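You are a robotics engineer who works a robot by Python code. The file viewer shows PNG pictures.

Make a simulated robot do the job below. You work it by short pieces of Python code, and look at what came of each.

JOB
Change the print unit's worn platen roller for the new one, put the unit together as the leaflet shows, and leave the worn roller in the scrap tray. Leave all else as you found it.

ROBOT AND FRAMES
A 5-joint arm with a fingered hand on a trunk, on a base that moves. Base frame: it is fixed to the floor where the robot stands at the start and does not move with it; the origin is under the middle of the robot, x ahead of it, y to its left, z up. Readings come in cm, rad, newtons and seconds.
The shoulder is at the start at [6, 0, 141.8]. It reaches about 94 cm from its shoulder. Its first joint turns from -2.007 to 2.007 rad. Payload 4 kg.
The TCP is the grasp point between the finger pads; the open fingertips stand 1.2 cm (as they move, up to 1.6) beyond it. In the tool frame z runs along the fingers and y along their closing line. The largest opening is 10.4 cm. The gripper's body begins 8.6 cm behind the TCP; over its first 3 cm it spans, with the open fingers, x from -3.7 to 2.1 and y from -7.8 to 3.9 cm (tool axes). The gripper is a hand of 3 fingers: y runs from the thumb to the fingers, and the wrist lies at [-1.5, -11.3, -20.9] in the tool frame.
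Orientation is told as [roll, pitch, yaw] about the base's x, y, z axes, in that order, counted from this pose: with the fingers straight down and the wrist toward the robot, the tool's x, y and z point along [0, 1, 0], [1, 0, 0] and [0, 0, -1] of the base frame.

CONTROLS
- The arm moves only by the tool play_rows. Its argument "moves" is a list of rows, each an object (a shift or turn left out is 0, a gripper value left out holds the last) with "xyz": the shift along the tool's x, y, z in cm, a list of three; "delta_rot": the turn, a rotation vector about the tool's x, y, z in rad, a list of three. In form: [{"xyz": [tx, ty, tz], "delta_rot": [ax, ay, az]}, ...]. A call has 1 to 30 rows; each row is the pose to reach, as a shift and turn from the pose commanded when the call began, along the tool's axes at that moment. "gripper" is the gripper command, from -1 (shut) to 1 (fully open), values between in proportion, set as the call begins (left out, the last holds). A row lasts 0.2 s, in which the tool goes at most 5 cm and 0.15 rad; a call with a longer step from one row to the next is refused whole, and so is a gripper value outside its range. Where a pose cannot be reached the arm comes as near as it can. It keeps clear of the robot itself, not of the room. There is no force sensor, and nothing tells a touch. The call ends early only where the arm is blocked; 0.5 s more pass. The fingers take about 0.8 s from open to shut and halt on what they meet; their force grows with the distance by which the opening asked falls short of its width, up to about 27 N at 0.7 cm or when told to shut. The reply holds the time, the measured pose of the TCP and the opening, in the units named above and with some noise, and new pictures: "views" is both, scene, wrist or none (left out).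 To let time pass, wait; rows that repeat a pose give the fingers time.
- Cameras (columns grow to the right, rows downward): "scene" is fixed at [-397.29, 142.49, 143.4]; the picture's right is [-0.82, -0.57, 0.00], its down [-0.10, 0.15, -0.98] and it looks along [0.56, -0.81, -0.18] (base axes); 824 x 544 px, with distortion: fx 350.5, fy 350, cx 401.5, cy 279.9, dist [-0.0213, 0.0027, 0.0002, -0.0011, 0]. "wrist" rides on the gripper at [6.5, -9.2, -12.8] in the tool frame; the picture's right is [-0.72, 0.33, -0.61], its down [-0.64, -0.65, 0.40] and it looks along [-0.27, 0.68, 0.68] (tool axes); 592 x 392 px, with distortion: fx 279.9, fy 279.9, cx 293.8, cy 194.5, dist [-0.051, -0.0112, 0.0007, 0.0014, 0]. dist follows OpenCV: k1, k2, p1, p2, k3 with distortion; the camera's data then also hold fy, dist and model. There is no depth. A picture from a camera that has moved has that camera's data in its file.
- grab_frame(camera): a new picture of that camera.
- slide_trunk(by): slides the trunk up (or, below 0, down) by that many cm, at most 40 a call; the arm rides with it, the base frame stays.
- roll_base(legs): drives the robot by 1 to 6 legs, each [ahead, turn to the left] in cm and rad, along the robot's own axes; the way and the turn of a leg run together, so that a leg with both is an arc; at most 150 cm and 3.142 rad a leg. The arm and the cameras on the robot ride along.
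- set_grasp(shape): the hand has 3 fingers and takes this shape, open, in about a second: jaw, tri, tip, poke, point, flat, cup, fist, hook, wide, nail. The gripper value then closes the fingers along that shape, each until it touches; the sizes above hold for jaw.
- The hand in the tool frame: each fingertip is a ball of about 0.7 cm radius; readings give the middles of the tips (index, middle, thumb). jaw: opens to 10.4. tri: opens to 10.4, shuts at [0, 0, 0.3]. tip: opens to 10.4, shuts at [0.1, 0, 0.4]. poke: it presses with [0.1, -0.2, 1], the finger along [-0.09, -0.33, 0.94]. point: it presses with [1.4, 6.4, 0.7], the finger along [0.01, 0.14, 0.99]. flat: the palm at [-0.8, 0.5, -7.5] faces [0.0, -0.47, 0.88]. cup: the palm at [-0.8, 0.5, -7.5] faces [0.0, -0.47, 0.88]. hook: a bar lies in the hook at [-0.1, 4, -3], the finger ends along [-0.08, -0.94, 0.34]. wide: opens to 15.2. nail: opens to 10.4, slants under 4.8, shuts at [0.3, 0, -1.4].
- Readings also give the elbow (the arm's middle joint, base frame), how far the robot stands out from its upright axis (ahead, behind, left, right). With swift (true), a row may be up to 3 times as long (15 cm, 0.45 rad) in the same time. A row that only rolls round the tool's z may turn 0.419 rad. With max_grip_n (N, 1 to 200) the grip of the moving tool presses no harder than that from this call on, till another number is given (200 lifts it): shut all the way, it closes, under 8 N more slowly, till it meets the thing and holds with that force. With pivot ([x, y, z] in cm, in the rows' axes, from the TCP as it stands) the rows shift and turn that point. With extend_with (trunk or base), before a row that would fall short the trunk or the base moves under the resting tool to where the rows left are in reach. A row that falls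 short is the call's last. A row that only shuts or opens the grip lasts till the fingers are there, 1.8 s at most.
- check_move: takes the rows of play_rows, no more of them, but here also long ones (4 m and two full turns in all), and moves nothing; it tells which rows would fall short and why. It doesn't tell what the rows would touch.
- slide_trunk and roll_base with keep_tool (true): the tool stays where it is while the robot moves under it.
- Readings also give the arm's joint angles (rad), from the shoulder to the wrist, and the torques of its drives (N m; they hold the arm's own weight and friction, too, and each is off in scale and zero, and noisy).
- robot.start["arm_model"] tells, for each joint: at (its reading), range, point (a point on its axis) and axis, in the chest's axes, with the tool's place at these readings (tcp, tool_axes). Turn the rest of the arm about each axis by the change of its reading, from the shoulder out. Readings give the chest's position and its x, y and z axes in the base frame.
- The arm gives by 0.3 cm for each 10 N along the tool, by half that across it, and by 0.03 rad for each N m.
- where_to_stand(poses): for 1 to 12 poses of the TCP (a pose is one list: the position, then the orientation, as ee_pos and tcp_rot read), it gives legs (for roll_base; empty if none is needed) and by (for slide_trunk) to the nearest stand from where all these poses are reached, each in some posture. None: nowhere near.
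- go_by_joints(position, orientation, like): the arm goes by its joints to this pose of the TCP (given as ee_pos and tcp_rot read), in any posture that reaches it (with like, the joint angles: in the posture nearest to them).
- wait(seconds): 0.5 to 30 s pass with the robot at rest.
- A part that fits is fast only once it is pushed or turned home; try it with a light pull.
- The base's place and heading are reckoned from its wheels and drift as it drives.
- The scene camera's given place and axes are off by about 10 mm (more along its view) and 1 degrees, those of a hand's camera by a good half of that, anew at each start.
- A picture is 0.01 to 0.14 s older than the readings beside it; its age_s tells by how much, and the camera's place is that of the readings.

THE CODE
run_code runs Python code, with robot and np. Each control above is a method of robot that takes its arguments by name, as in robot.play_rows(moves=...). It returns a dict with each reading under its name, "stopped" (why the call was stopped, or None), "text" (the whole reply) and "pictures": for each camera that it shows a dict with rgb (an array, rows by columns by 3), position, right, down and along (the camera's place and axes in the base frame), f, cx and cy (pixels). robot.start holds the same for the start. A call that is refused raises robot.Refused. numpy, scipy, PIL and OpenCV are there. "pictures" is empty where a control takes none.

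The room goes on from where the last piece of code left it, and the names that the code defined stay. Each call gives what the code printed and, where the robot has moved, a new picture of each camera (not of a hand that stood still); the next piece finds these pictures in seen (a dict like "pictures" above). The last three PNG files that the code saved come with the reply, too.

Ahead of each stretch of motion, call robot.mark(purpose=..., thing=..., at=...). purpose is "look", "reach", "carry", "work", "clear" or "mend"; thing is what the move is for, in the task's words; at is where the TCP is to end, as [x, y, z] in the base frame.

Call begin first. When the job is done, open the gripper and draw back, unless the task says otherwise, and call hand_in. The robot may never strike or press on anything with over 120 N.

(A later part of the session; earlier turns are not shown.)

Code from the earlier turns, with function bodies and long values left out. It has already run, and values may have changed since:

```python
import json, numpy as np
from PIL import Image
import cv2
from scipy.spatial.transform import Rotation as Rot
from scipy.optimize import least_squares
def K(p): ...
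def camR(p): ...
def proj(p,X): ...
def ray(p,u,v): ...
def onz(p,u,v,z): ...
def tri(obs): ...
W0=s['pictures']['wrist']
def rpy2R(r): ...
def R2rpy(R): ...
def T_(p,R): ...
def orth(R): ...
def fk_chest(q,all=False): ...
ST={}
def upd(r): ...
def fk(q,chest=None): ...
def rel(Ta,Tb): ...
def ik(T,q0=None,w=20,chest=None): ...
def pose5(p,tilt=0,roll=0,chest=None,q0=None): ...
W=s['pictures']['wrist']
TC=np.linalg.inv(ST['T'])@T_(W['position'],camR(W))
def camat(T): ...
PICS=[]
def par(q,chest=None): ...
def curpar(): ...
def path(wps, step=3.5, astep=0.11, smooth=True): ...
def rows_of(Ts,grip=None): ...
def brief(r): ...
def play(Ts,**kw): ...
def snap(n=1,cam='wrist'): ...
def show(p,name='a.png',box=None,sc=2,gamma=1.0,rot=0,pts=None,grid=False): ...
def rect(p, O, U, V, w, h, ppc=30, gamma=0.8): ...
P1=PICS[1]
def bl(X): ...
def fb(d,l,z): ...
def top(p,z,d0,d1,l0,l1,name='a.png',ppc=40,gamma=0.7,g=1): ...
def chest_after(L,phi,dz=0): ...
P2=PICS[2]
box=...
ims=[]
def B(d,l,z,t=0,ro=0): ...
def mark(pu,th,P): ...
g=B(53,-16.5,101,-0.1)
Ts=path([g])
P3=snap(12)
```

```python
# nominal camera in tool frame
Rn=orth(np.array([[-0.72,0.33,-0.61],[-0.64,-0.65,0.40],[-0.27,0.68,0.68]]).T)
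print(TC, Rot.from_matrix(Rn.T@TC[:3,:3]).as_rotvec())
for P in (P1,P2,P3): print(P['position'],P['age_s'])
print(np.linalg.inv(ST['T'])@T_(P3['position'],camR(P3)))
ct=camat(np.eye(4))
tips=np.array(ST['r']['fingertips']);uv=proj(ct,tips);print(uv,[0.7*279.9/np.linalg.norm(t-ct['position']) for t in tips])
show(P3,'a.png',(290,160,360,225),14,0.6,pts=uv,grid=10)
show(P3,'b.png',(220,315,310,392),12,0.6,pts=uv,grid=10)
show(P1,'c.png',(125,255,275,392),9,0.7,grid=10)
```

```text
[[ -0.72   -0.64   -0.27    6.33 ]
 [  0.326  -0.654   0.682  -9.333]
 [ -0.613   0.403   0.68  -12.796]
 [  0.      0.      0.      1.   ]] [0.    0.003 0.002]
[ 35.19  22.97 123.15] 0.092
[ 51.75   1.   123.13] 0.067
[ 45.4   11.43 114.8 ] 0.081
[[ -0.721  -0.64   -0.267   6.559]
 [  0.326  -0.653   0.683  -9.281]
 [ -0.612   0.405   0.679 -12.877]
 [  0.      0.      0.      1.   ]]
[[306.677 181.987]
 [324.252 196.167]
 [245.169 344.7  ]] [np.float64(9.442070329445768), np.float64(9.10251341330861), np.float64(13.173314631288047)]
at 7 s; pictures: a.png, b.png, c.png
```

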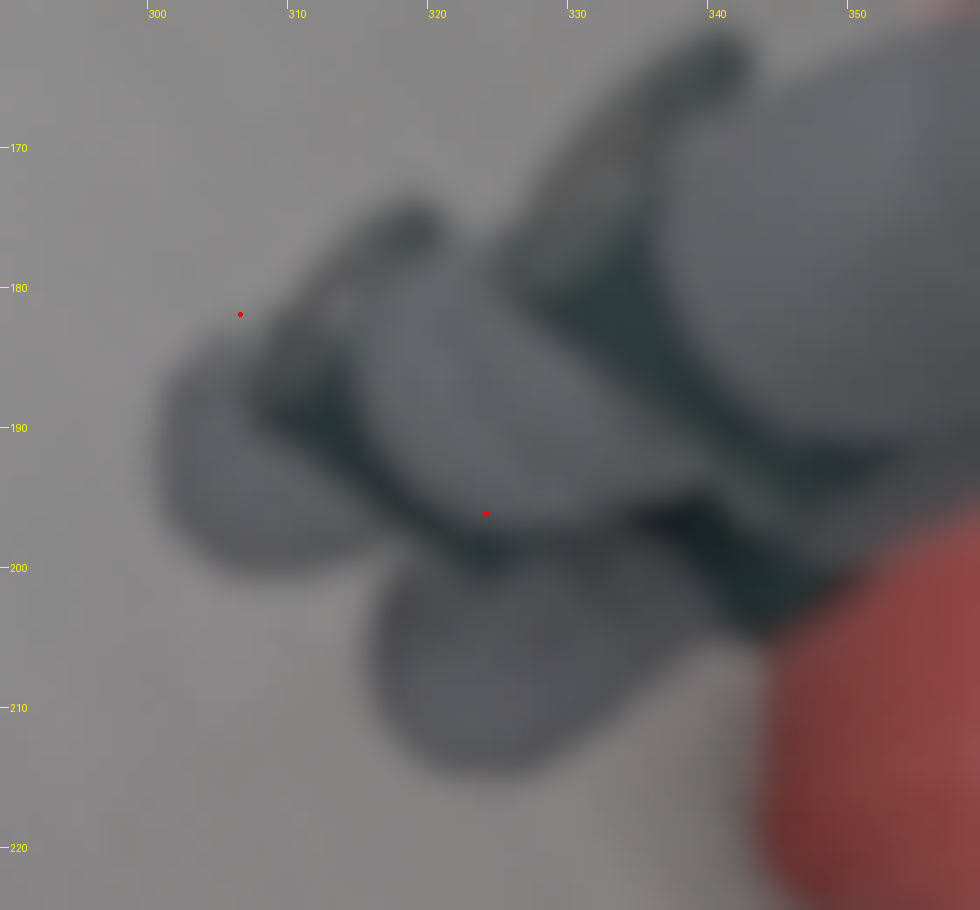

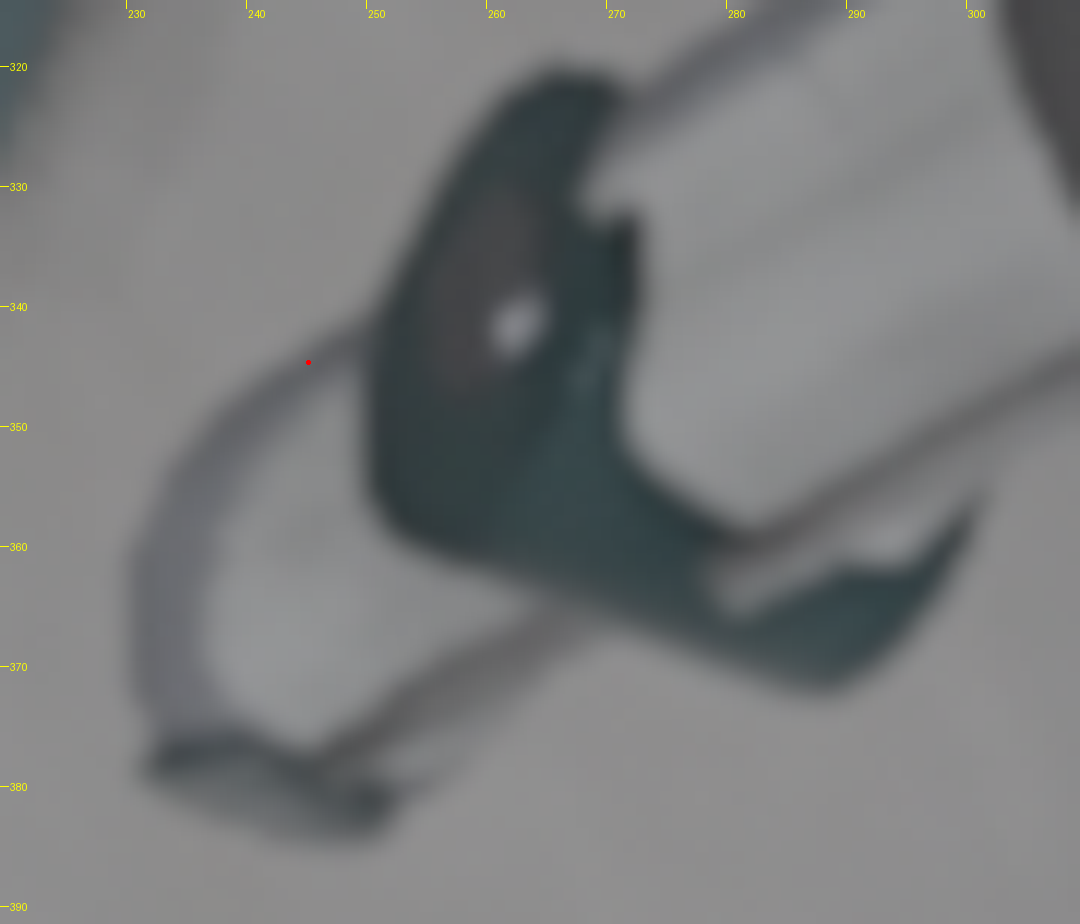

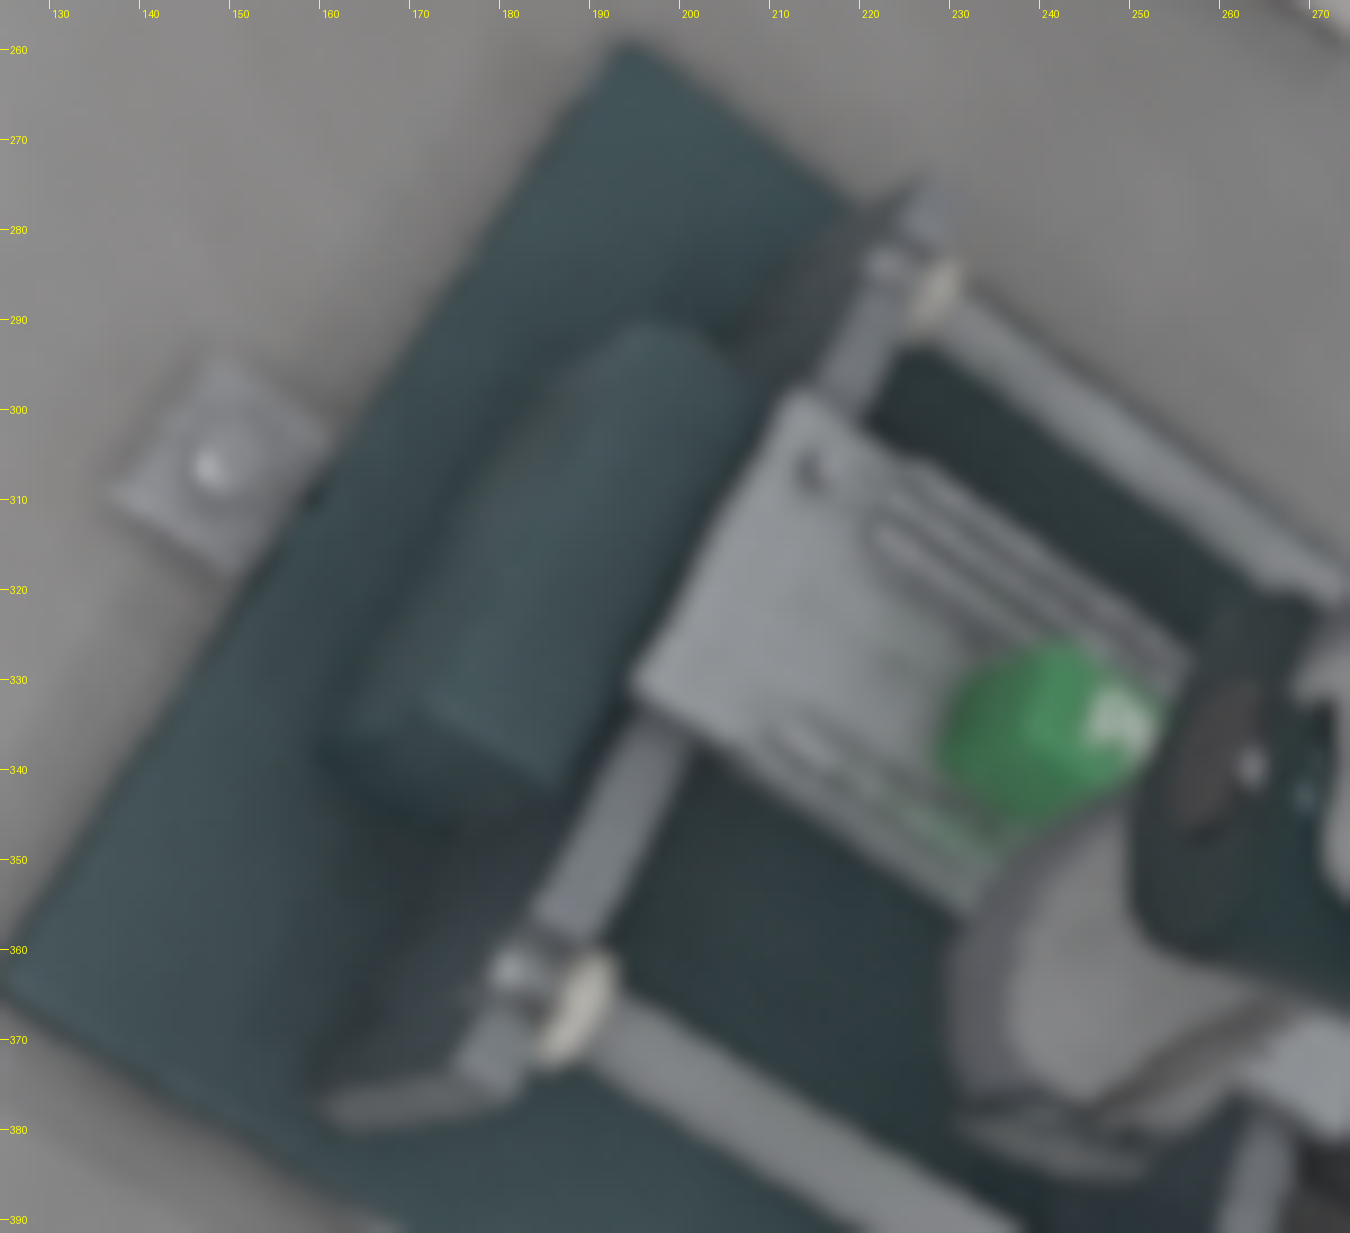

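```python
for i in range(4):
    r=robot.grab_frame(camera='wrist');print(r.get('time'),r.get('ee_pos'),r.get('tcp_rot'),r.get('joint angles'),r['pictures']['wrist']['position'],r['pictures']['wrist']['along'])
TCn=T_([6.5,-9.2,-12.8],Rn)
VIEW={'W0':(W0,0),'P1':(P1,0),'P2':(P2,1),'P3':(P3,1)}
OBS={
'bBL':{'P1':(194.3,258.4),'P3':(122.8,114.2)},
'bBR':{'P2':(58.2,234.2),'P3':(266.2,204.4)},
'bFR':{'P2':(18.7,382.5),'P3':(217.9,329.5)},
'screwL':{'P1':(148.4,306.2),'P3':(53.5,169.1)},
'tabFL':{'P1':(136.2,309.5),'P3':(35.1,174.4)},
'pFL':{'P1':(194.7,330.6),'P3':(94.6,190.2)},
'pBL':{'P1':(213.1,297.3),'P3':(127.7,148.8)},
'pFR':{'P1':(272.8,381.2),'P3':(228.8,260.6)},
'colFL':{'P1':(188.6,366.9),'P3':(87.3,237.9)},
'colBL':{'P1':(228.6,287.3),'P3':(158.4,142.2)},
'gBL':{'P1':(242.5,325.6),'P3':(164.4,181.3)},
'gFL':{'P1':(238.1,337.6),'P3':(156.2,193.9)},
'leaf':{'P1':(276,258.5),'P2':(29.5,151.5),'P3':(251.3,125.7)},
'trayB':{'W0':(156.5,78.5),'P1':(397,370),'P2':(270,237)},
'trayT':{'W0':(166,65),'P1':(412.5,367.5),'P2':(282,229)},
'scrap':{'W0':(125,57),'P1':(380,356),'P2':(234,228.5)},
'gear':{'W0':(120,79),'P2':(199.3,284)},
'rend':{'W0':(178,100.3),'P2':(266,292)},
}
TIPS=[([0.65,5.71,0.32],(309.3,192),0.7),([-1.2,5.94,0.37],(324.6,206.3),0.7),([-0.01,-5.89,0.21],(245,362),3)]
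def mkcam(C): return dict(position=C[:3,3],right=C[:3,0],down=C[:3,1],along=C[:3,2],f=279.9,fy=279.9,cx=293.8,cy=194.5,dist=W['dist'])
def D6(x): return T_(x[:3],Rot.from_rotvec(x[3:6]).as_matrix())
def Cof(p): return T_(p['position'],camR(p))
def BA(verbose=True,extra=None):
    names=list(OBS);vs=list(VIEW)
    X0=np.array([tri([(VIEW[v][0],*uv) for v,uv in OBS[k].items()])[0] for k in names])
    def cams(x):
        Dm=D6(x[:6]);Db=T_([x[6],x[7],0],Rot.from_euler('z',x[8]).as_matrix())
        out={}
        for i,v in enumerate(vs):
            C=Cof(VIEW[v][0])@Dm@D6(x[9+6*i:15+6*i])
            out[v]=mkcam(C if VIEW[v][1] else Db@C)
        return out
    o=9+6*len(vs)
    def f(x):
        cs=cams(x);X=x[o:].reshape(-1,3);R=[]
        for k,Xk in zip(names,X):
            for v,uv in OBS[k].items(): R+=list((proj(cs[v],Xk)[0]-uv)/0.6)
        c=mkcam(TCn@D6(x[:6]))
        for P,uv,sg in TIPS: R+=list((proj(c,P)[0]-uv)/sg)
        R+=list(x[:3]/0.5)+list(x[3:6]/0.01)+list(x[6:8]/0.3)+[x[8]/0.006]
        for i in range(len(vs)): R+=list(x[9+6*i:12+6*i]/0.04)+list(x[12+6*i:15+6*i]/0.0015)
        if extra: R+=extra(dict(zip(names,X)))
        return np.array(R)
    r=least_squares(f,np.r_[np.zeros(o),X0.ravel()]);x=r.x
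    cov=np.linalg.inv(r.jac.T@r.jac);sd=np.sqrt(np.diag(cov))
    cs=cams(x);X=dict(zip(names,x[o:].reshape(-1,3)))
    if verbose:
        print('mount',x[:6],'sd',sd[:6],'base',x[6:9],'cost',r.cost)
        for i,k in enumerate(names): print(k,bl(X[k]),'sd',sd[o+3*i:o+3*i+3].round(2),[(proj(cs[v],X[k])[0]-uv).round(1).tolist() for v,uv in OBS[k].items()])
        c=mkcam(TCn@D6(x[:6]));print([(proj(c,P)[0]-uv).round(1) for P,uv,_ in TIPS])
    return x[:6],cs,X
mx,cs,XX=BA()
```

```text
None None None None [ 45.4   11.43 114.8 ] [ 0.662 -0.095 -0.743]
None None None None [ 45.4   11.43 114.8 ] [ 0.662 -0.095 -0.743]
None None None None [ 45.4   11.43 114.8 ] [ 0.662 -0.095 -0.743]
None None None None [ 45.4   11.43 114.8 ] [ 0.662 -0.095 -0.743]
mount [ 0.062 -0.695  0.033 -0.007 -0.002 -0.004] sd [0.115 0.117 0.179 0.005 0.005 0.003] base [ 0.048 -0.039  0.001] cost 13.63522295188871
bBL [65.398  0.248 84.445] sd [0.31 0.19 0.52] [[0.0, -0.0], [-0.0, 0.0]]
bBR [ 65.389 -19.603  84.524] sd [0.3  0.14 0.41] [[-0.0, -0.3], [-0.1, 0.4]]
bFR [ 49.403 -19.751  84.458] sd [0.18 0.13 0.4 ] [[-0.0, -0.0], [-0.0, 0.0]]
screwL [56.346  1.577 83.961] sd [0.21 0.16 0.51] [[0.4, -0.7], [-0.2, 0.6]]
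tabFL [55.18   2.538 83.744] sd [0.2  0.16 0.51] [[-0.0, 0.0], [0.0, -0.0]]
pFL [54.575 -3.575 90.193] sd [0.19 0.11 0.43] [[-0.1, 0.2], [0.1, -0.2]]
pBL [59.088 -3.546 90.349] sd [0.24 0.13 0.43] [[-0.0, 0.0], [0.0, -0.0]]
pFR [ 54.763 -16.237  89.692] sd [0.28 0.15 0.53] [[-0.1, 0.2], [0.1, -0.2]]
colFL [51.257 -5.151 89.558] sd [0.16 0.1  0.44] [[-0.1, 0.3], [0.1, -0.2]]
colBL [61.907 -5.07  89.433] sd [0.28 0.13 0.45] [[-0.5, 0.6], [0.3, -0.5]]
gBL [56.969 -7.62  92.994] sd [0.23 0.09 0.41] [[-0.1, 0.2], [0.1, -0.1]]
gFL [55.579 -7.652 93.126] sd [0.21 0.09 0.4 ] [[0.5, -0.8], [-0.3, 0.6]]
leaf [ 76.143 -12.999  83.767] sd [0.37 0.15 0.39] [[-0.3, 0.5], [0.1, -0.4], [-0.0, 0.0]]
trayB [ 73.415 -52.788  83.59 ] sd [0.43 0.3  0.32] [[0.3, 0.3], [0.6, -0.3], [-0.6, 0.0]]
trayT [ 73.582 -53.071  87.244] sd [0.42 0.3  0.3 ] [[0.4, -0.0], [-0.1, -0.2], [-0.2, 0.1]]
scrap [ 71.844 -43.334  85.696] sd [0.35 0.24 0.28] [[-0.1, -0.1], [-0.0, -0.2], [0.1, 0.3]]
gear [ 61.408 -37.613  85.725] sd [0.27 0.19 0.25] [[-0.3, -0.1], [0.2, 0.2]]
rend [ 61.455 -49.438  85.742] sd [0.32 0.26 0.28] [[-0.2, -0.0], [0.1, 0.1]]
[array([-1.1,  0.2]), array([ 1.1, -0.2]), array([ 0.9, -1. ])]
at 7 s; pictures: none, as the robot has not moved
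```

```python
def Tcam(p): return Cof(p)@np.linalg.inv(TCn)
def cor(p):
    c=mkcam(Cof(p)@D6(mx));c['rgb']=p['rgb'];return c
def state(p):
    Tc=Tcam(p)
    print('cmd',bl(ST['cmd'][:3,3]),R2rpy(ST['cmd'][:3,:3]),'\nee ',bl(ST['T'][:3,3]),R2rpy(ST['T'][:3,:3]),'\ncam',bl(Tc[:3,3]),R2rpy(Tc[:3,:3]),'\nfk ',bl(fk(ST['q'])[:3,3]),'chest',ST['r']['chest position'],'tips',ST['r']['fingertips'])
state(P3)
g=B(56.3,-9.85,96.0)
Ts=path([g],step=3);mark('reach','print head (green grip)',g)
r=play(Ts,gripper=-0.2)
P4=snap(12);state(P4)
show(P4,'a.png',(100,120,420,392),4.5,0.7,grid=20,pts=np.vstack([proj(cor(P4),list(XX.values())[:12]),proj(mkcam(TCn@D6(mx)),r['fingertips'])]))
```

```text
cmd [ 53.  -16.5 101. ] [-0.     0.1    0.263] 
ee  [ 52.878 -16.164 101.07 ] [0.001 0.098 0.267] 
cam [ 52.864 -16.086 101.174] [0.003 0.094 0.266] 
fk  [ 53.045 -16.059 101.162] chest [9.94, -2.39, 141.91] tips [[0.65, 5.71, 0.32], [-1.2, 5.94, 0.37], [-0.01, -5.89, 0.21]]
t 8.5 pos [55.26, 14.38, 95.93] rot [0.002, 0.002, 0.421] w 4.43 q [-0.916, 1.145, 0.0, 2.077, 0.0, -0.723, 0.002] tau [0.35, -14.64, -1.05, -0.15, -0.1, -0.58, 0.02] stopped None
err base [-0.056 -0.004 -0.07 ] rot [0.002 0.002 0.   ]
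pic 4 [ 44.11  16.6  108.79]
cmd [56.3  -9.85 96.  ] [-0.    -0.     0.421] 
ee  [56.248 -9.831 95.93 ] [0.002 0.002 0.421] 
cam [56.192 -9.707 95.979] [ 0.004 -0.001  0.42 ] 
fk  [56.277 -9.728 95.929] chest [9.91, -2.42, 141.91] tips [[0.61, 2.78, 0.37], [-1.07, 2.98, 0.36], [0.11, -2.77, 0.1]]
at 9 s; pictures: scene, wrist, a.png
```

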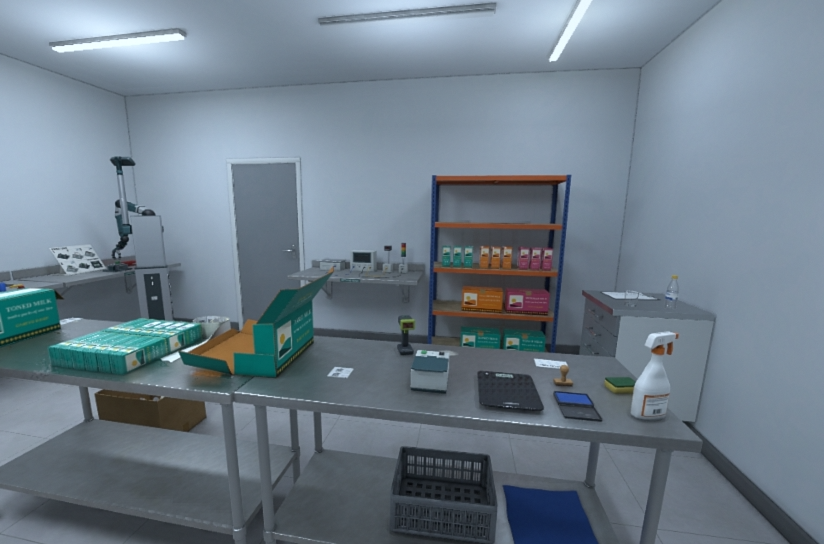

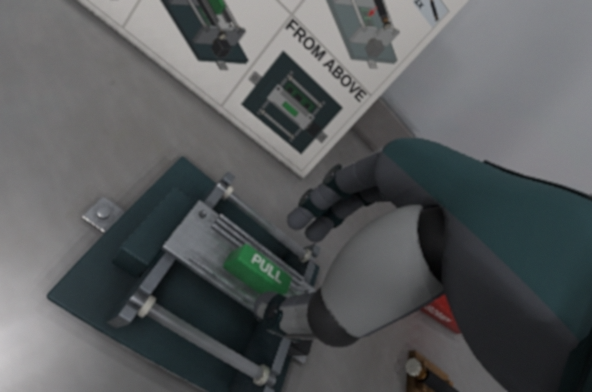

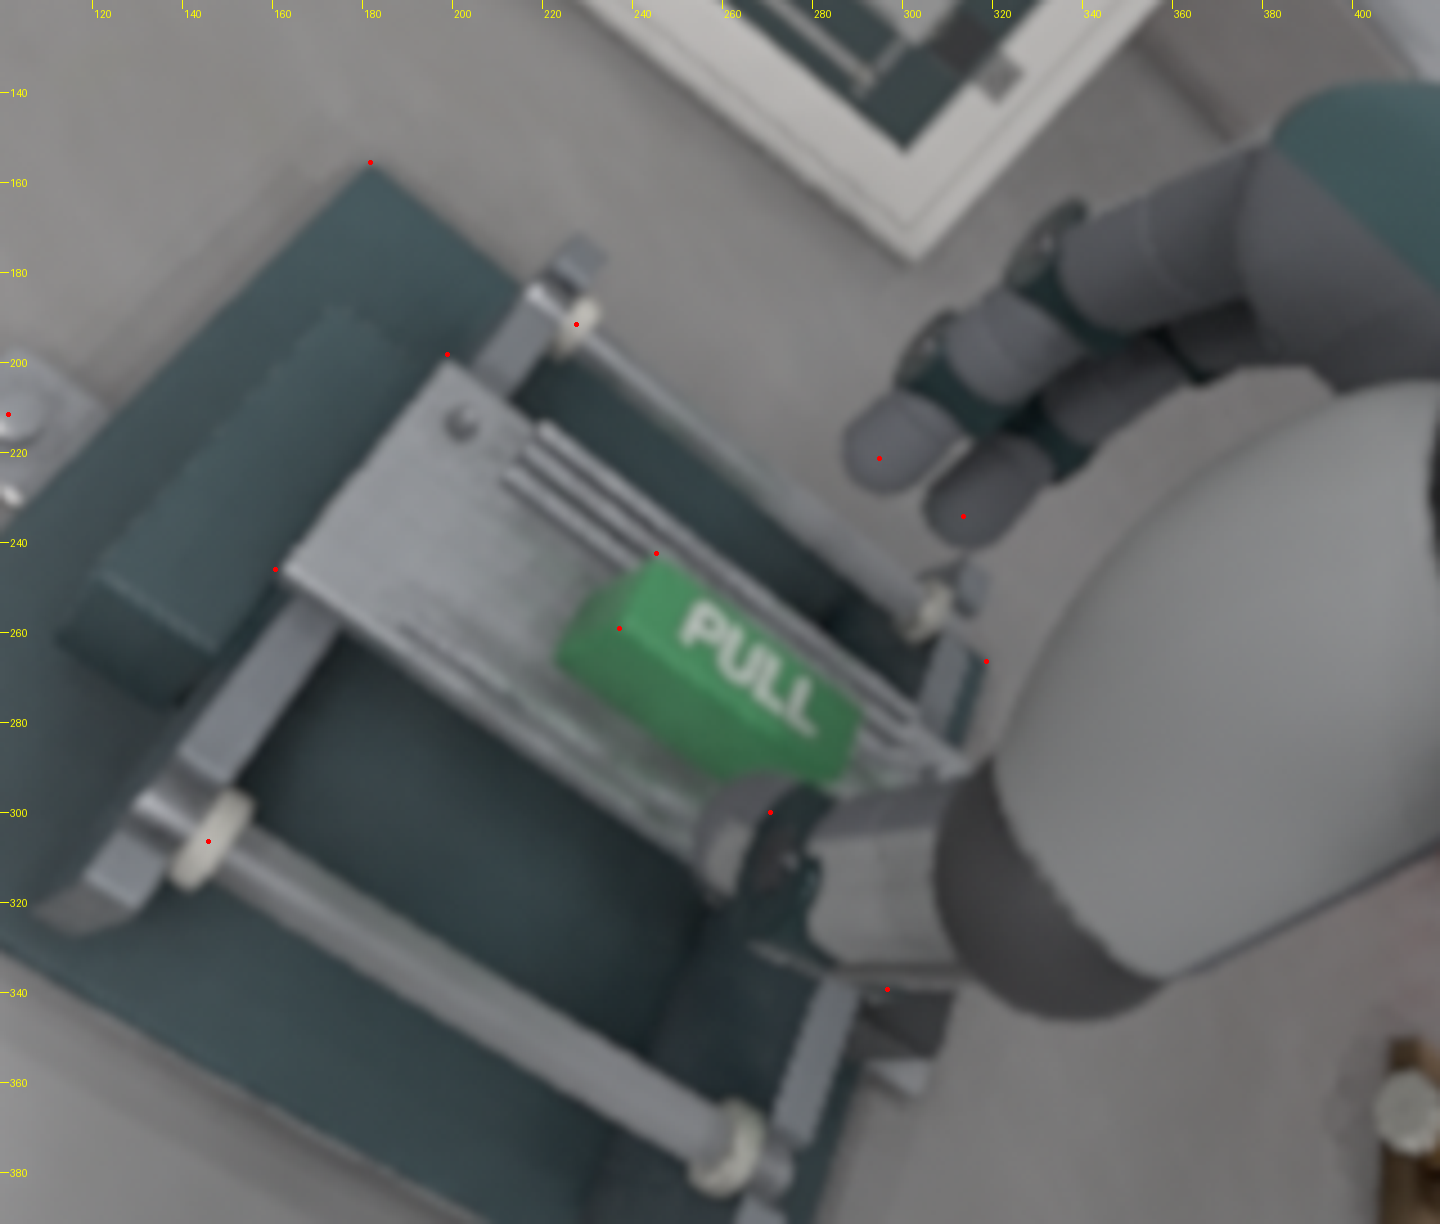

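```python
def px(x,y,box,sc): return (box[0]+x/sc-0.5,box[1]+y/sc-0.5)
VIEW['P4']=(P4,1)
b=(100,120)
for k,(x,y) in {'bBL':(371,163),'pFL':(281,570),'pBL':(448,357),'colFL':(211,840),'colBL':(576,326),'gBL':(658,556),'gFL':(620,628),'leaf':(912,265)}.items(): OBS[k]['P4']=px(x,y,b,4.5)
OBS['gBR']={'P3':(211.7,208.4),'P4':px(863,712,b,4.5)}
OBS['colFR']={'P3':px(792,1120,(20,40),4.5),'P4':px(726,1148,b,4.5)}
OBS['colBR']={'P3':px(994,690,(20,40),4.5),'P4':px(930,612,b,4.5)}
OBS['pinL']={'P3':px(498,547,(20,40),4.5),'P4':px(462,422,b,4.5)}
OBS['gear']['P4']=px(1408,1112,b,4.5)
TIPS+=[([0.61,2.78,0.37],px(885,450,b,4.5),0.7),([-1.07,2.98,0.36],px(968,506,b,4.5),0.7)]
def extra(X):
    z=lambda k:X[k][2]
    return [(z('bBL')-z('bBR'))/.05,(z('bFR')-z('bBR'))/.05,(z('pFL')-z('pBL'))/.05,(z('pFL')-z('pFR'))/.05,(z('gBL')-z('gFL'))/.05,(z('gBL')-z('gBR'))/.05,(z('colFL')-z('colFR'))/.05,(z('colBL')-z('colBR'))/.05,(z('leaf')-z('trayB'))/.1,(z('gear')-z('rend'))/.1]
mx,cs,XX=BA(extra=extra)
A=onz(cs['P1'],69.5,111,83.7);Bq=XX['leaf'];U=(Bq-A);U[2]=0;U/=np.linalg.norm(U)
Vup=0.887*np.array([0,0,1])+0.461*np.cross([0,0,1],U)
im=rect(cor(P4),A+U*10+Vup*25,U,-Vup,29,26,45);Image.fromarray(im).save('a.png')
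show(P4,'b.png',(395,335,480,392),14,0.6,grid=10)
```

```text
mount [-0.11  -0.616 -0.044 -0.006  0.005 -0.004] sd [0.077 0.094 0.144 0.005 0.004 0.002] base [ 0.008 -0.047  0.002] cost 24.242491991125537
bBL [65.409  0.182 84.368] sd [0.19 0.11 0.26] [[0.1, 0.0], [-0.1, -0.1], [-0.0, 0.1]]
bBR [ 65.439 -19.736  84.37 ] sd [0.22 0.1  0.26] [[0.1, -0.4], [-0.2, 0.4]]
bFR [ 49.383 -19.83   84.369] sd [0.15 0.1  0.26] [[-0.0, 0.2], [0.1, -0.2]]
screwL [56.367  1.534 83.77 ] sd [0.16 0.11 0.33] [[0.4, -0.7], [-0.2, 0.6]]
tabFL [55.202  2.5   83.54 ] sd [0.15 0.11 0.33] [[-0.0, 0.0], [0.0, -0.0]]
pFL [54.546 -3.623 90.103] sd [0.14 0.07 0.24] [[0.2, 0.3], [0.3, -0.2], [-0.4, -0.0]]
pBL [59.123 -3.582 90.112] sd [0.16 0.08 0.24] [[-0.3, -0.0], [0.2, 0.2], [-0.0, -0.1]]
pFR [ 54.558 -16.09   90.091] sd [0.17 0.09 0.25] [[0.6, 0.4], [-0.4, -0.3]]
colFL [51.242 -5.182 89.323] sd [0.12 0.06 0.25] [[-0.4, 0.2], [0.3, -0.1], [-0.1, -0.0]]
colBL [61.867 -5.113 89.369] sd [0.19 0.08 0.25] [[-0.5, 0.7], [0.2, -0.5], [0.1, -0.1]]
gBL [56.899 -7.656 92.936] sd [0.15 0.06 0.2 ] [[-0.0, 0.3], [0.1, 0.1], [-0.1, -0.2]]
gFL [55.569 -7.69  92.948] sd [0.14 0.06 0.21] [[0.3, -1.0], [-0.1, 0.8], [-0.1, 0.0]]
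leaf [ 76.222 -13.144  83.635] sd [0.24 0.12 0.24] [[-0.4, 0.7], [0.1, -0.6], [-0.1, 0.3], [0.2, -0.2]]
trayB [ 73.39  -53.034  83.637] sd [0.39 0.26 0.23] [[0.3, 0.3], [0.5, -0.3], [-0.6, 0.0]]
trayT [ 73.535 -53.285  87.315] sd [0.38 0.25 0.25] [[0.5, -0.1], [-0.2, -0.3], [-0.2, 0.1]]
scrap [ 71.817 -43.52   85.717] sd [0.32 0.2  0.23] [[0.0, -0.2], [-0.2, -0.2], [0.2, 0.3]]
gear [ 61.382 -37.733  85.688] sd [0.22 0.16 0.19] [[-0.3, -0.1], [0.1, 0.1], [0.2, 0.1]]
rend [ 61.427 -49.643  85.712] sd [0.29 0.21 0.2 ] [[-0.2, 0.2], [0.1, 0.0]]
gBR [ 56.925 -11.957  92.923] sd [0.16 0.06 0.21] [[-0.4, -0.0], [0.4, 0.0]]
colFR [ 51.274 -14.541  89.313] sd [0.14 0.09 0.25] [[-0.2, -0.4], [0.2, 0.3]]
colBR [ 61.892 -14.594  89.372] sd [0.22 0.08 0.25] [[0.1, 0.1], [-0.1, -0.1]]
pinL [58.048 -4.395 90.539] sd [0.19 0.09 0.33] [[0.0, -0.1], [-0.0, 0.1]]
[array([-0.7, -0.8]), array([ 1.4, -1.1]), array([ 2.9, -3.2]), array([-0.4,  0.8]), array([-0.5,  1.2])]
at 9 s; pictures: a.png, b.png
```

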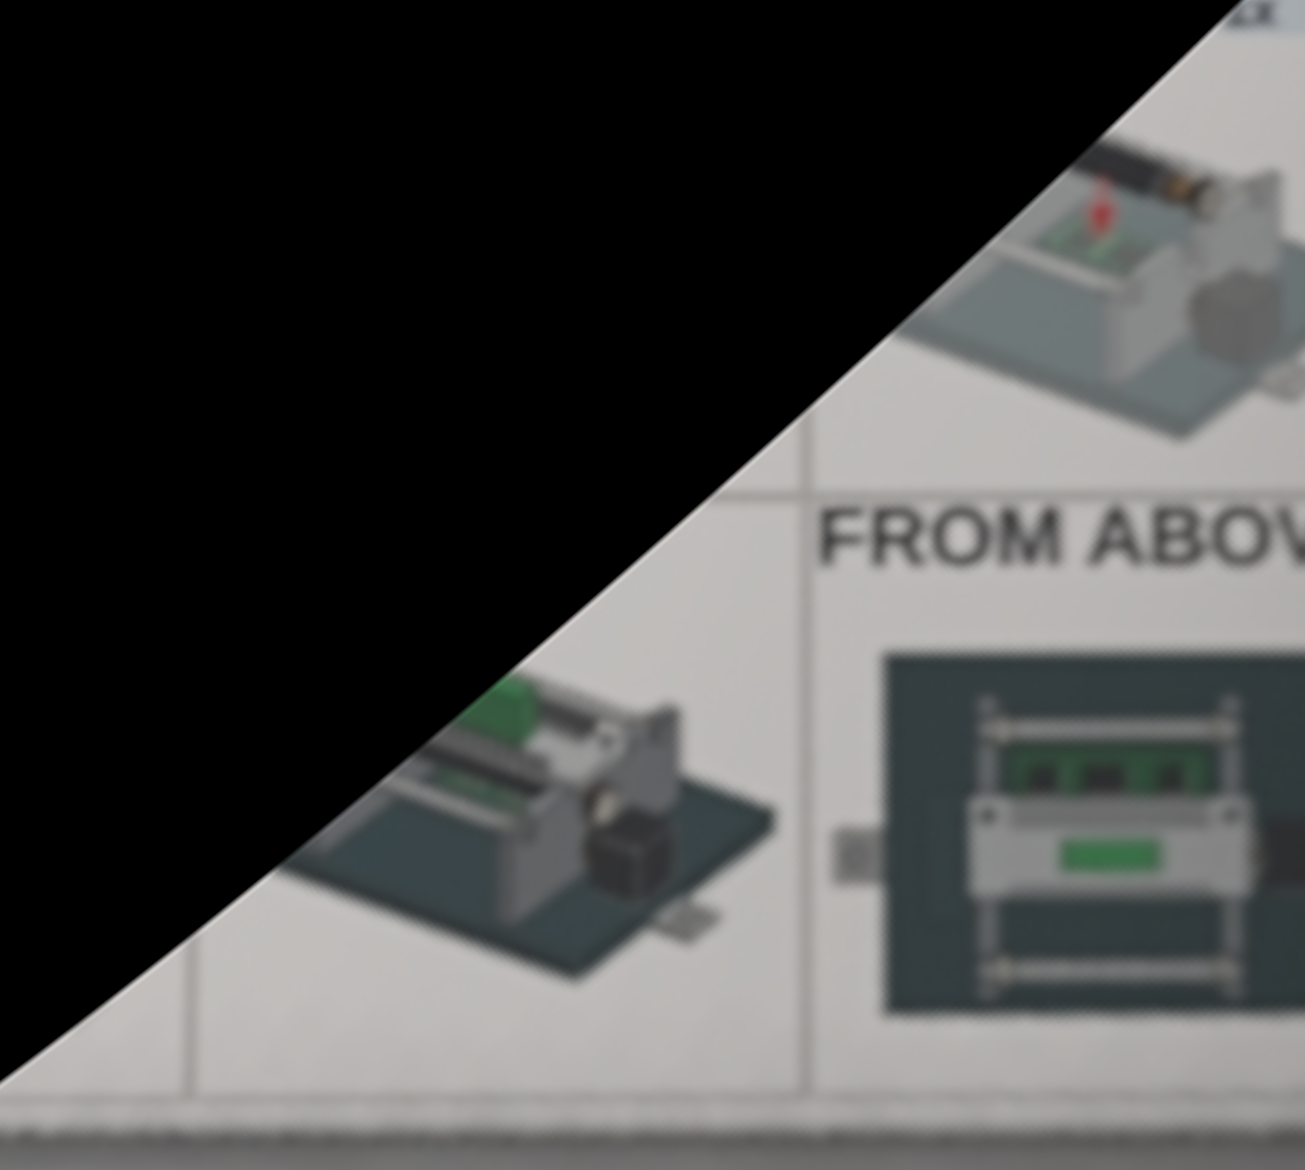

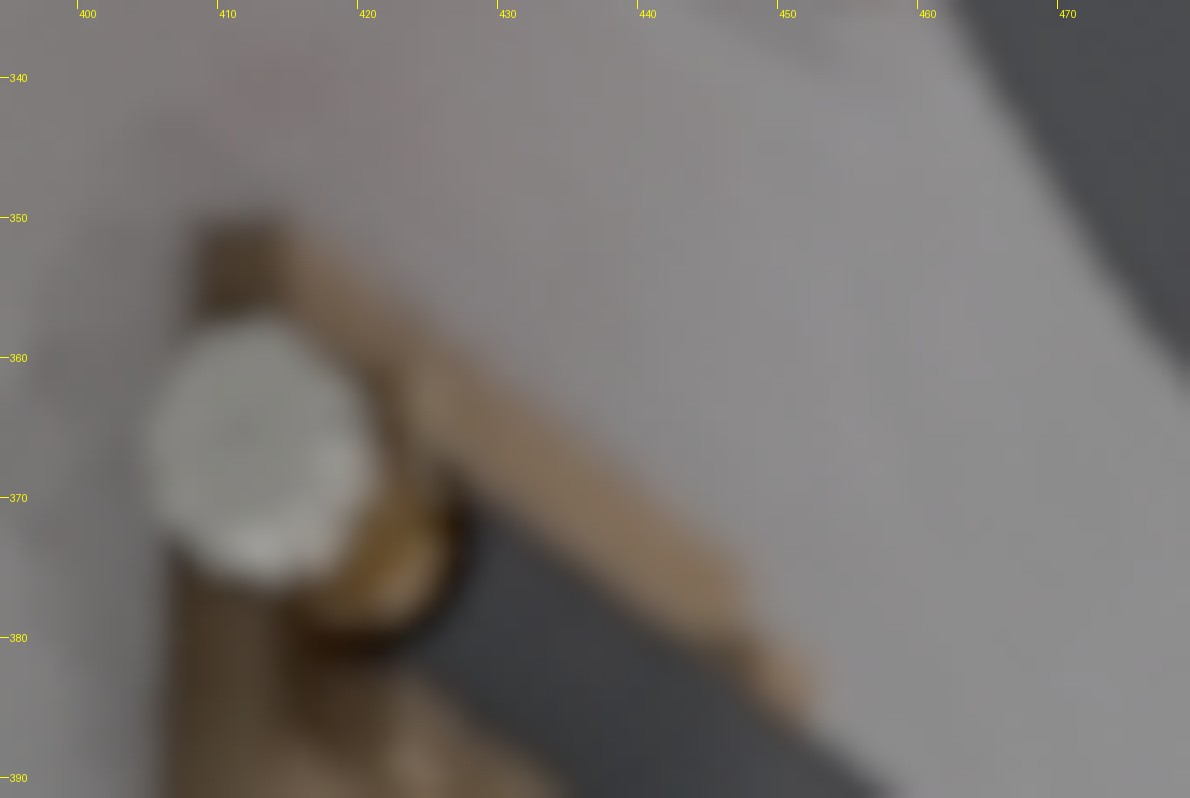

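```python
gH=B(56.32,-9.88,92.2)
mark('reach','print head (green grip)',gH)
r=play(path([gH],step=1.5))
r=play([ST['cmd']],gripper=-1)
P5=snap(12);state(P5)
pts=proj(cor(P5),list(XX.values()))
show(P5,'a.png',(100,100,420,392),4.5,0.7,grid=20,pts=np.vstack([pts,proj(mkcam(TCn@D6(mx)),r['fingertips'])]))
```

```text
t 9.5 pos [55.18, 14.47, 92.09] rot [0.002, 0.004, 0.422] w 4.19 q [-0.918, 1.262, 0.0, 1.988, 0.0, -0.75, 0.003] tau [0.83, -14.5, -0.84, 0.27, -0.14, -0.52, 0.04] stopped None
err base [-0.166  0.105 -0.11 ] rot [ 0.004  0.002 -0.001]
t 11.8 pos [55.26, 14.41, 91.86] rot [0.002, 0.005, 0.421] w 1.83 q [-0.918, 1.262, 0.0, 1.99, 0.0, -0.752, 0.003] tau [0.24, -16.47, -0.9, -2.08, -0.12, -1.28, 0.14] stopped None
err base [-0.086  0.045 -0.34 ] rot [ 0.005  0.002 -0.   ]
pic 5 [ 44.04  16.59 104.89]
cmd [56.32 -9.88 92.2 ] [-0.    -0.     0.421] 
ee  [56.26  -9.803 91.86 ] [0.002 0.005 0.421] 
cam [56.103 -9.698 92.069] [0.002 0.001 0.421] 
fk  [56.205 -9.603 92.048] chest [9.9, -2.39, 141.91] tips [[0.57, 1.38, 0.17], [-1.08, 1.61, 0.23], [0.09, -0.81, 0.12]]
at 12 s; pictures: scene, wrist, a.png
```

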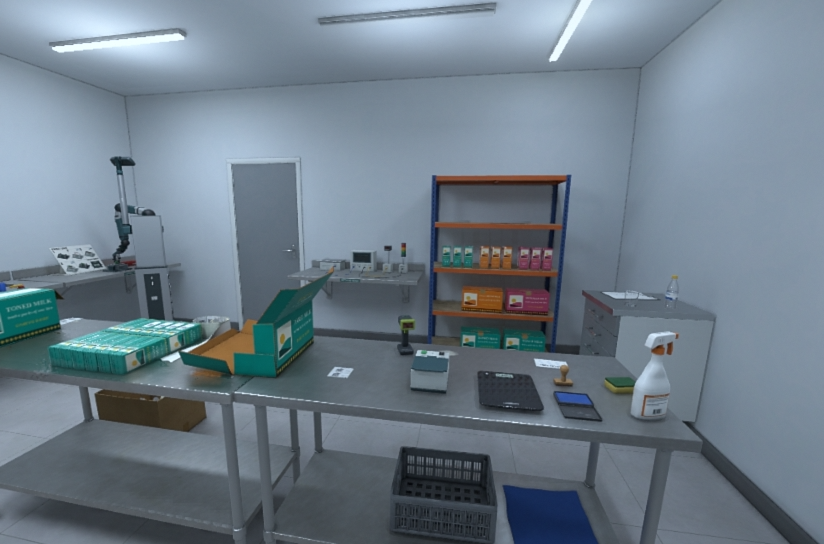

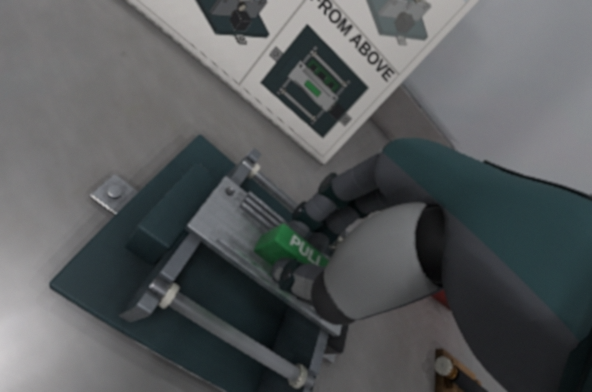

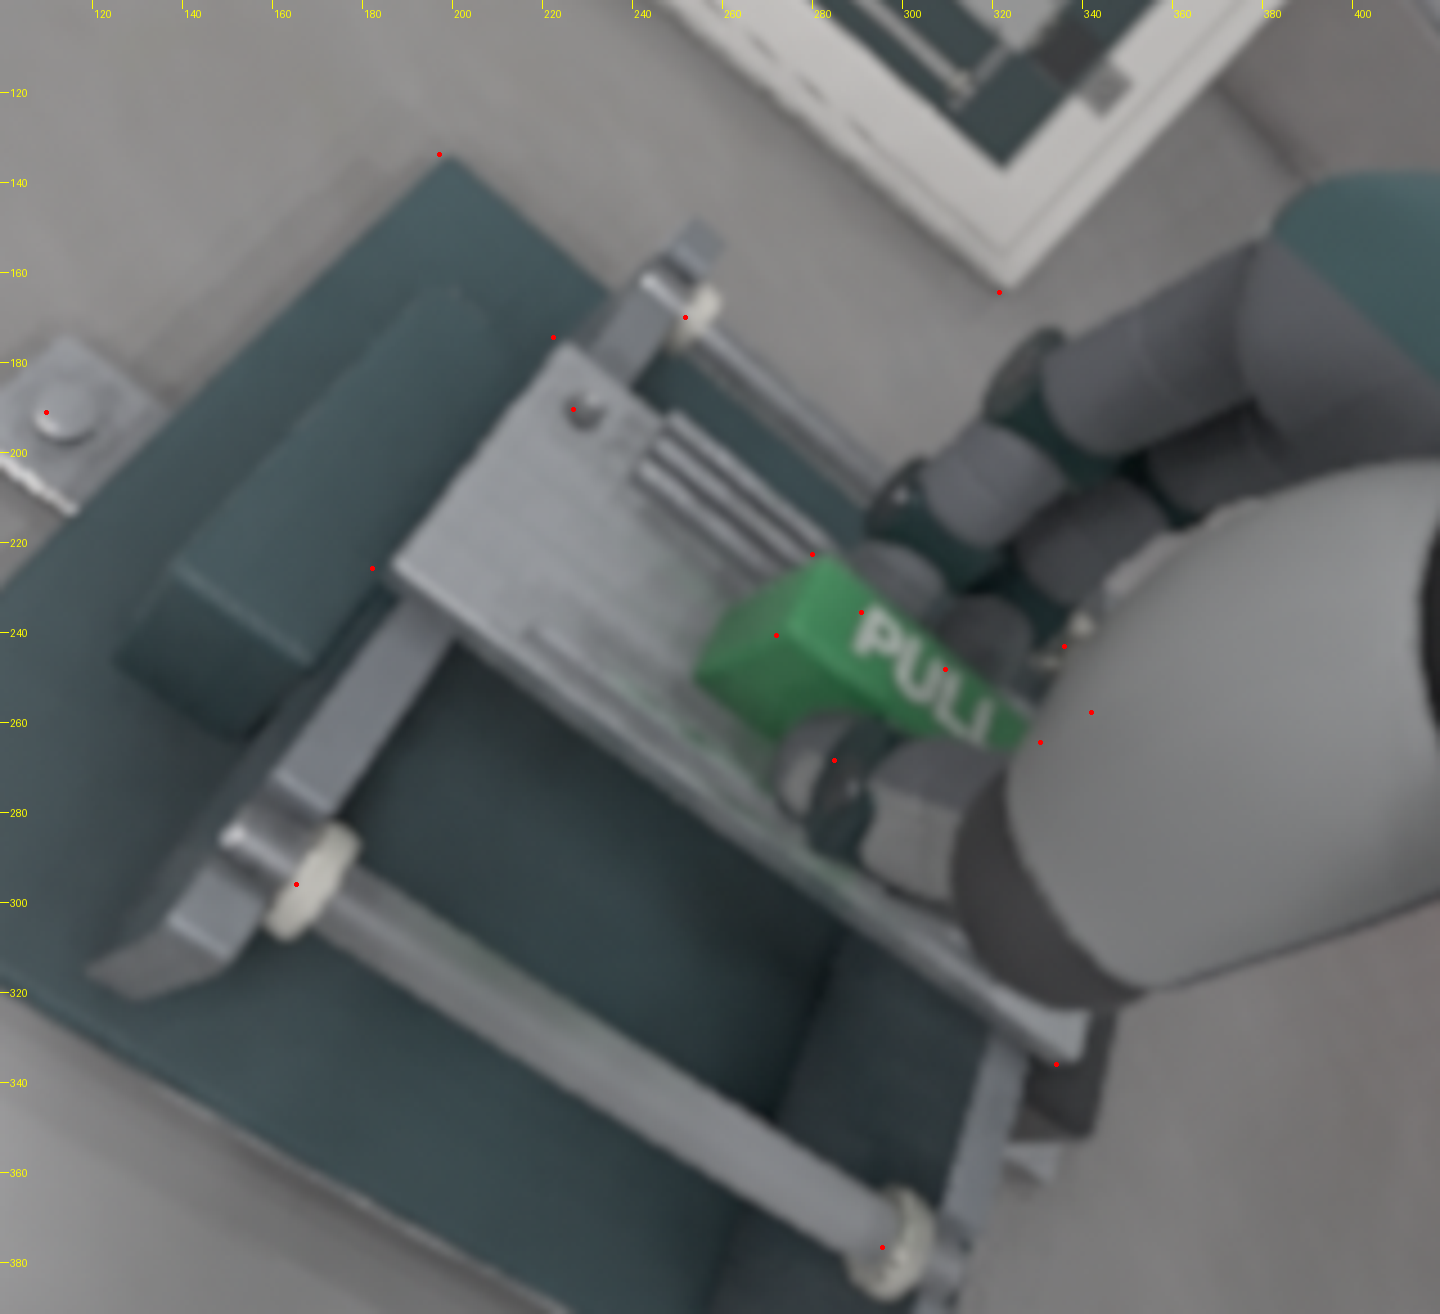

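```python
g=B(56.32,-9.88,96.2)
mark('work','print head (pull off its pins)',g)
Ts=[pose5(fb(56.32,-9.88,z),0,0)[0] for z in (92.6,93.0,93.5,94.1,95.0,96.2)]
r=play(Ts)
P6=snap(12);state(P6)
show(P6,'a.png',(100,100,420,392),4.5,0.7,grid=20,pts=proj(cor(P6),list(XX.values())))
```

```text
t 14.3 pos [55.3, 14.25, 95.7] rot [0.001, 0.003, 0.42] w 1.61 q [-0.915, 1.147, 0.0, 2.077, 0.0, -0.724, 0.0] tau [0.14, -15.92, -0.78, -0.45, -0.14, -0.95, 0.19] stopped None
err base [-0.046 -0.115 -0.5  ] rot [0.003 0.001 0.   ]
pic 6 [ 44.17  16.52 108.73]
cmd [56.32 -9.88 96.2 ] [-0.   -0.    0.42] 
ee  [56.23  -9.966 95.7  ] [0.001 0.003 0.42 ] 
cam [56.221 -9.868 95.956] [-0.001 -0.002  0.42 ] 
fk  [56.267 -9.763 95.849] chest [9.96, -2.38, 141.91] tips [[0.74, 1.59, 0.27], [-1.14, 1.72, 0.29], [0.09, -0.69, 0.07]]
at 14 s; pictures: scene, wrist, a.png
```

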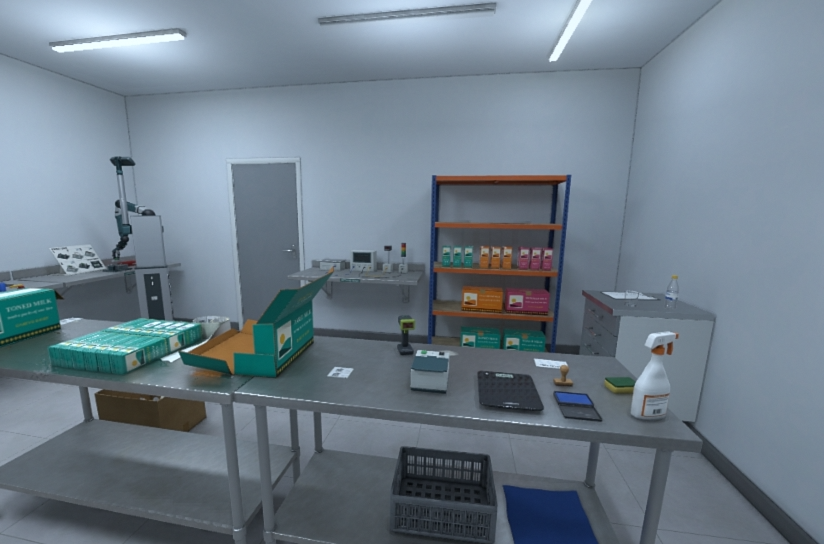

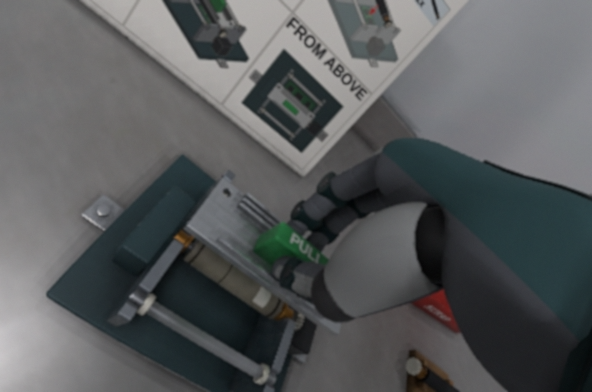

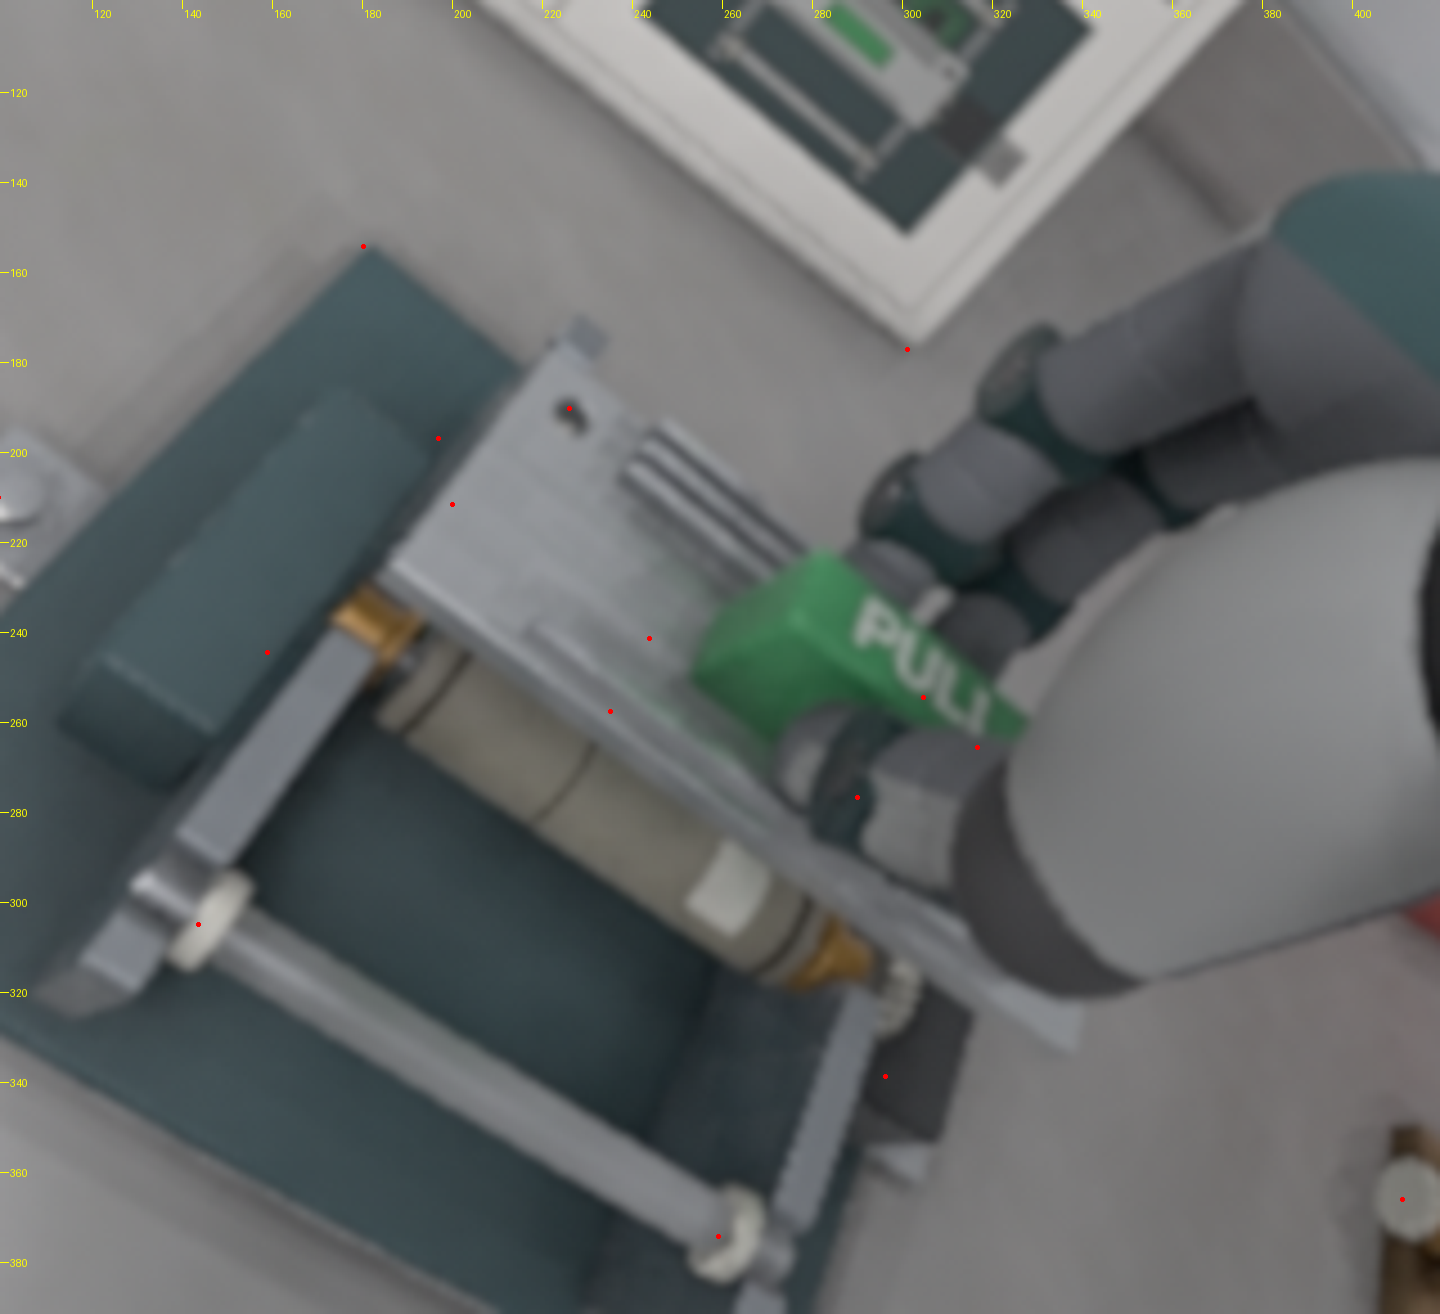

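```python
gR=B(53,12,86.9)
mark('carry','print head (set aside on the bench)',B(53,12,86.1))
Ts=path([B(54.2,3,96.4),B(53,11.5,93.5),B(53,12,88.5)],step=3.2)
Ts+=[pose5(fb(53,12,z),0,0)[0] for z in (87.5,86.9)]
r=play(Ts)
P7=snap(12);state(P7)
show(P7,'a.png',(100,100,420,392),4.5,0.7,grid=20)
```

```text
t 16.9 pos [43.15, 32.93, 86.61] rot [0.002, 0.001, 0.909] w 1.57 q [-1.403, 1.421, 0.0, 1.775, 0.0, -0.702, 0.002] tau [0.37, -16.48, -1.18, -0.7, -0.1, -0.84, 0.1] stopped None
err base [-0.102  0.032 -0.29 ] rot [ 0.001  0.002 -0.004]
pic 7 [32.17 29.64 99.5 ]
cmd [53.  12.  86.9] [-0.    -0.     0.905] 
ee  [52.921 12.071 86.61 ] [0.002 0.001 0.909] 
cam [52.776 12.146 86.739] [ 0.001 -0.005  0.907] 
fk  [52.915 12.294 86.776] chest [9.96, -2.35, 141.91] tips [[0.68, 1.55, 0.29], [-1.08, 1.61, 0.31], [0.09, -0.69, 0.07]]
at 17 s; pictures: scene, wrist, a.png
```

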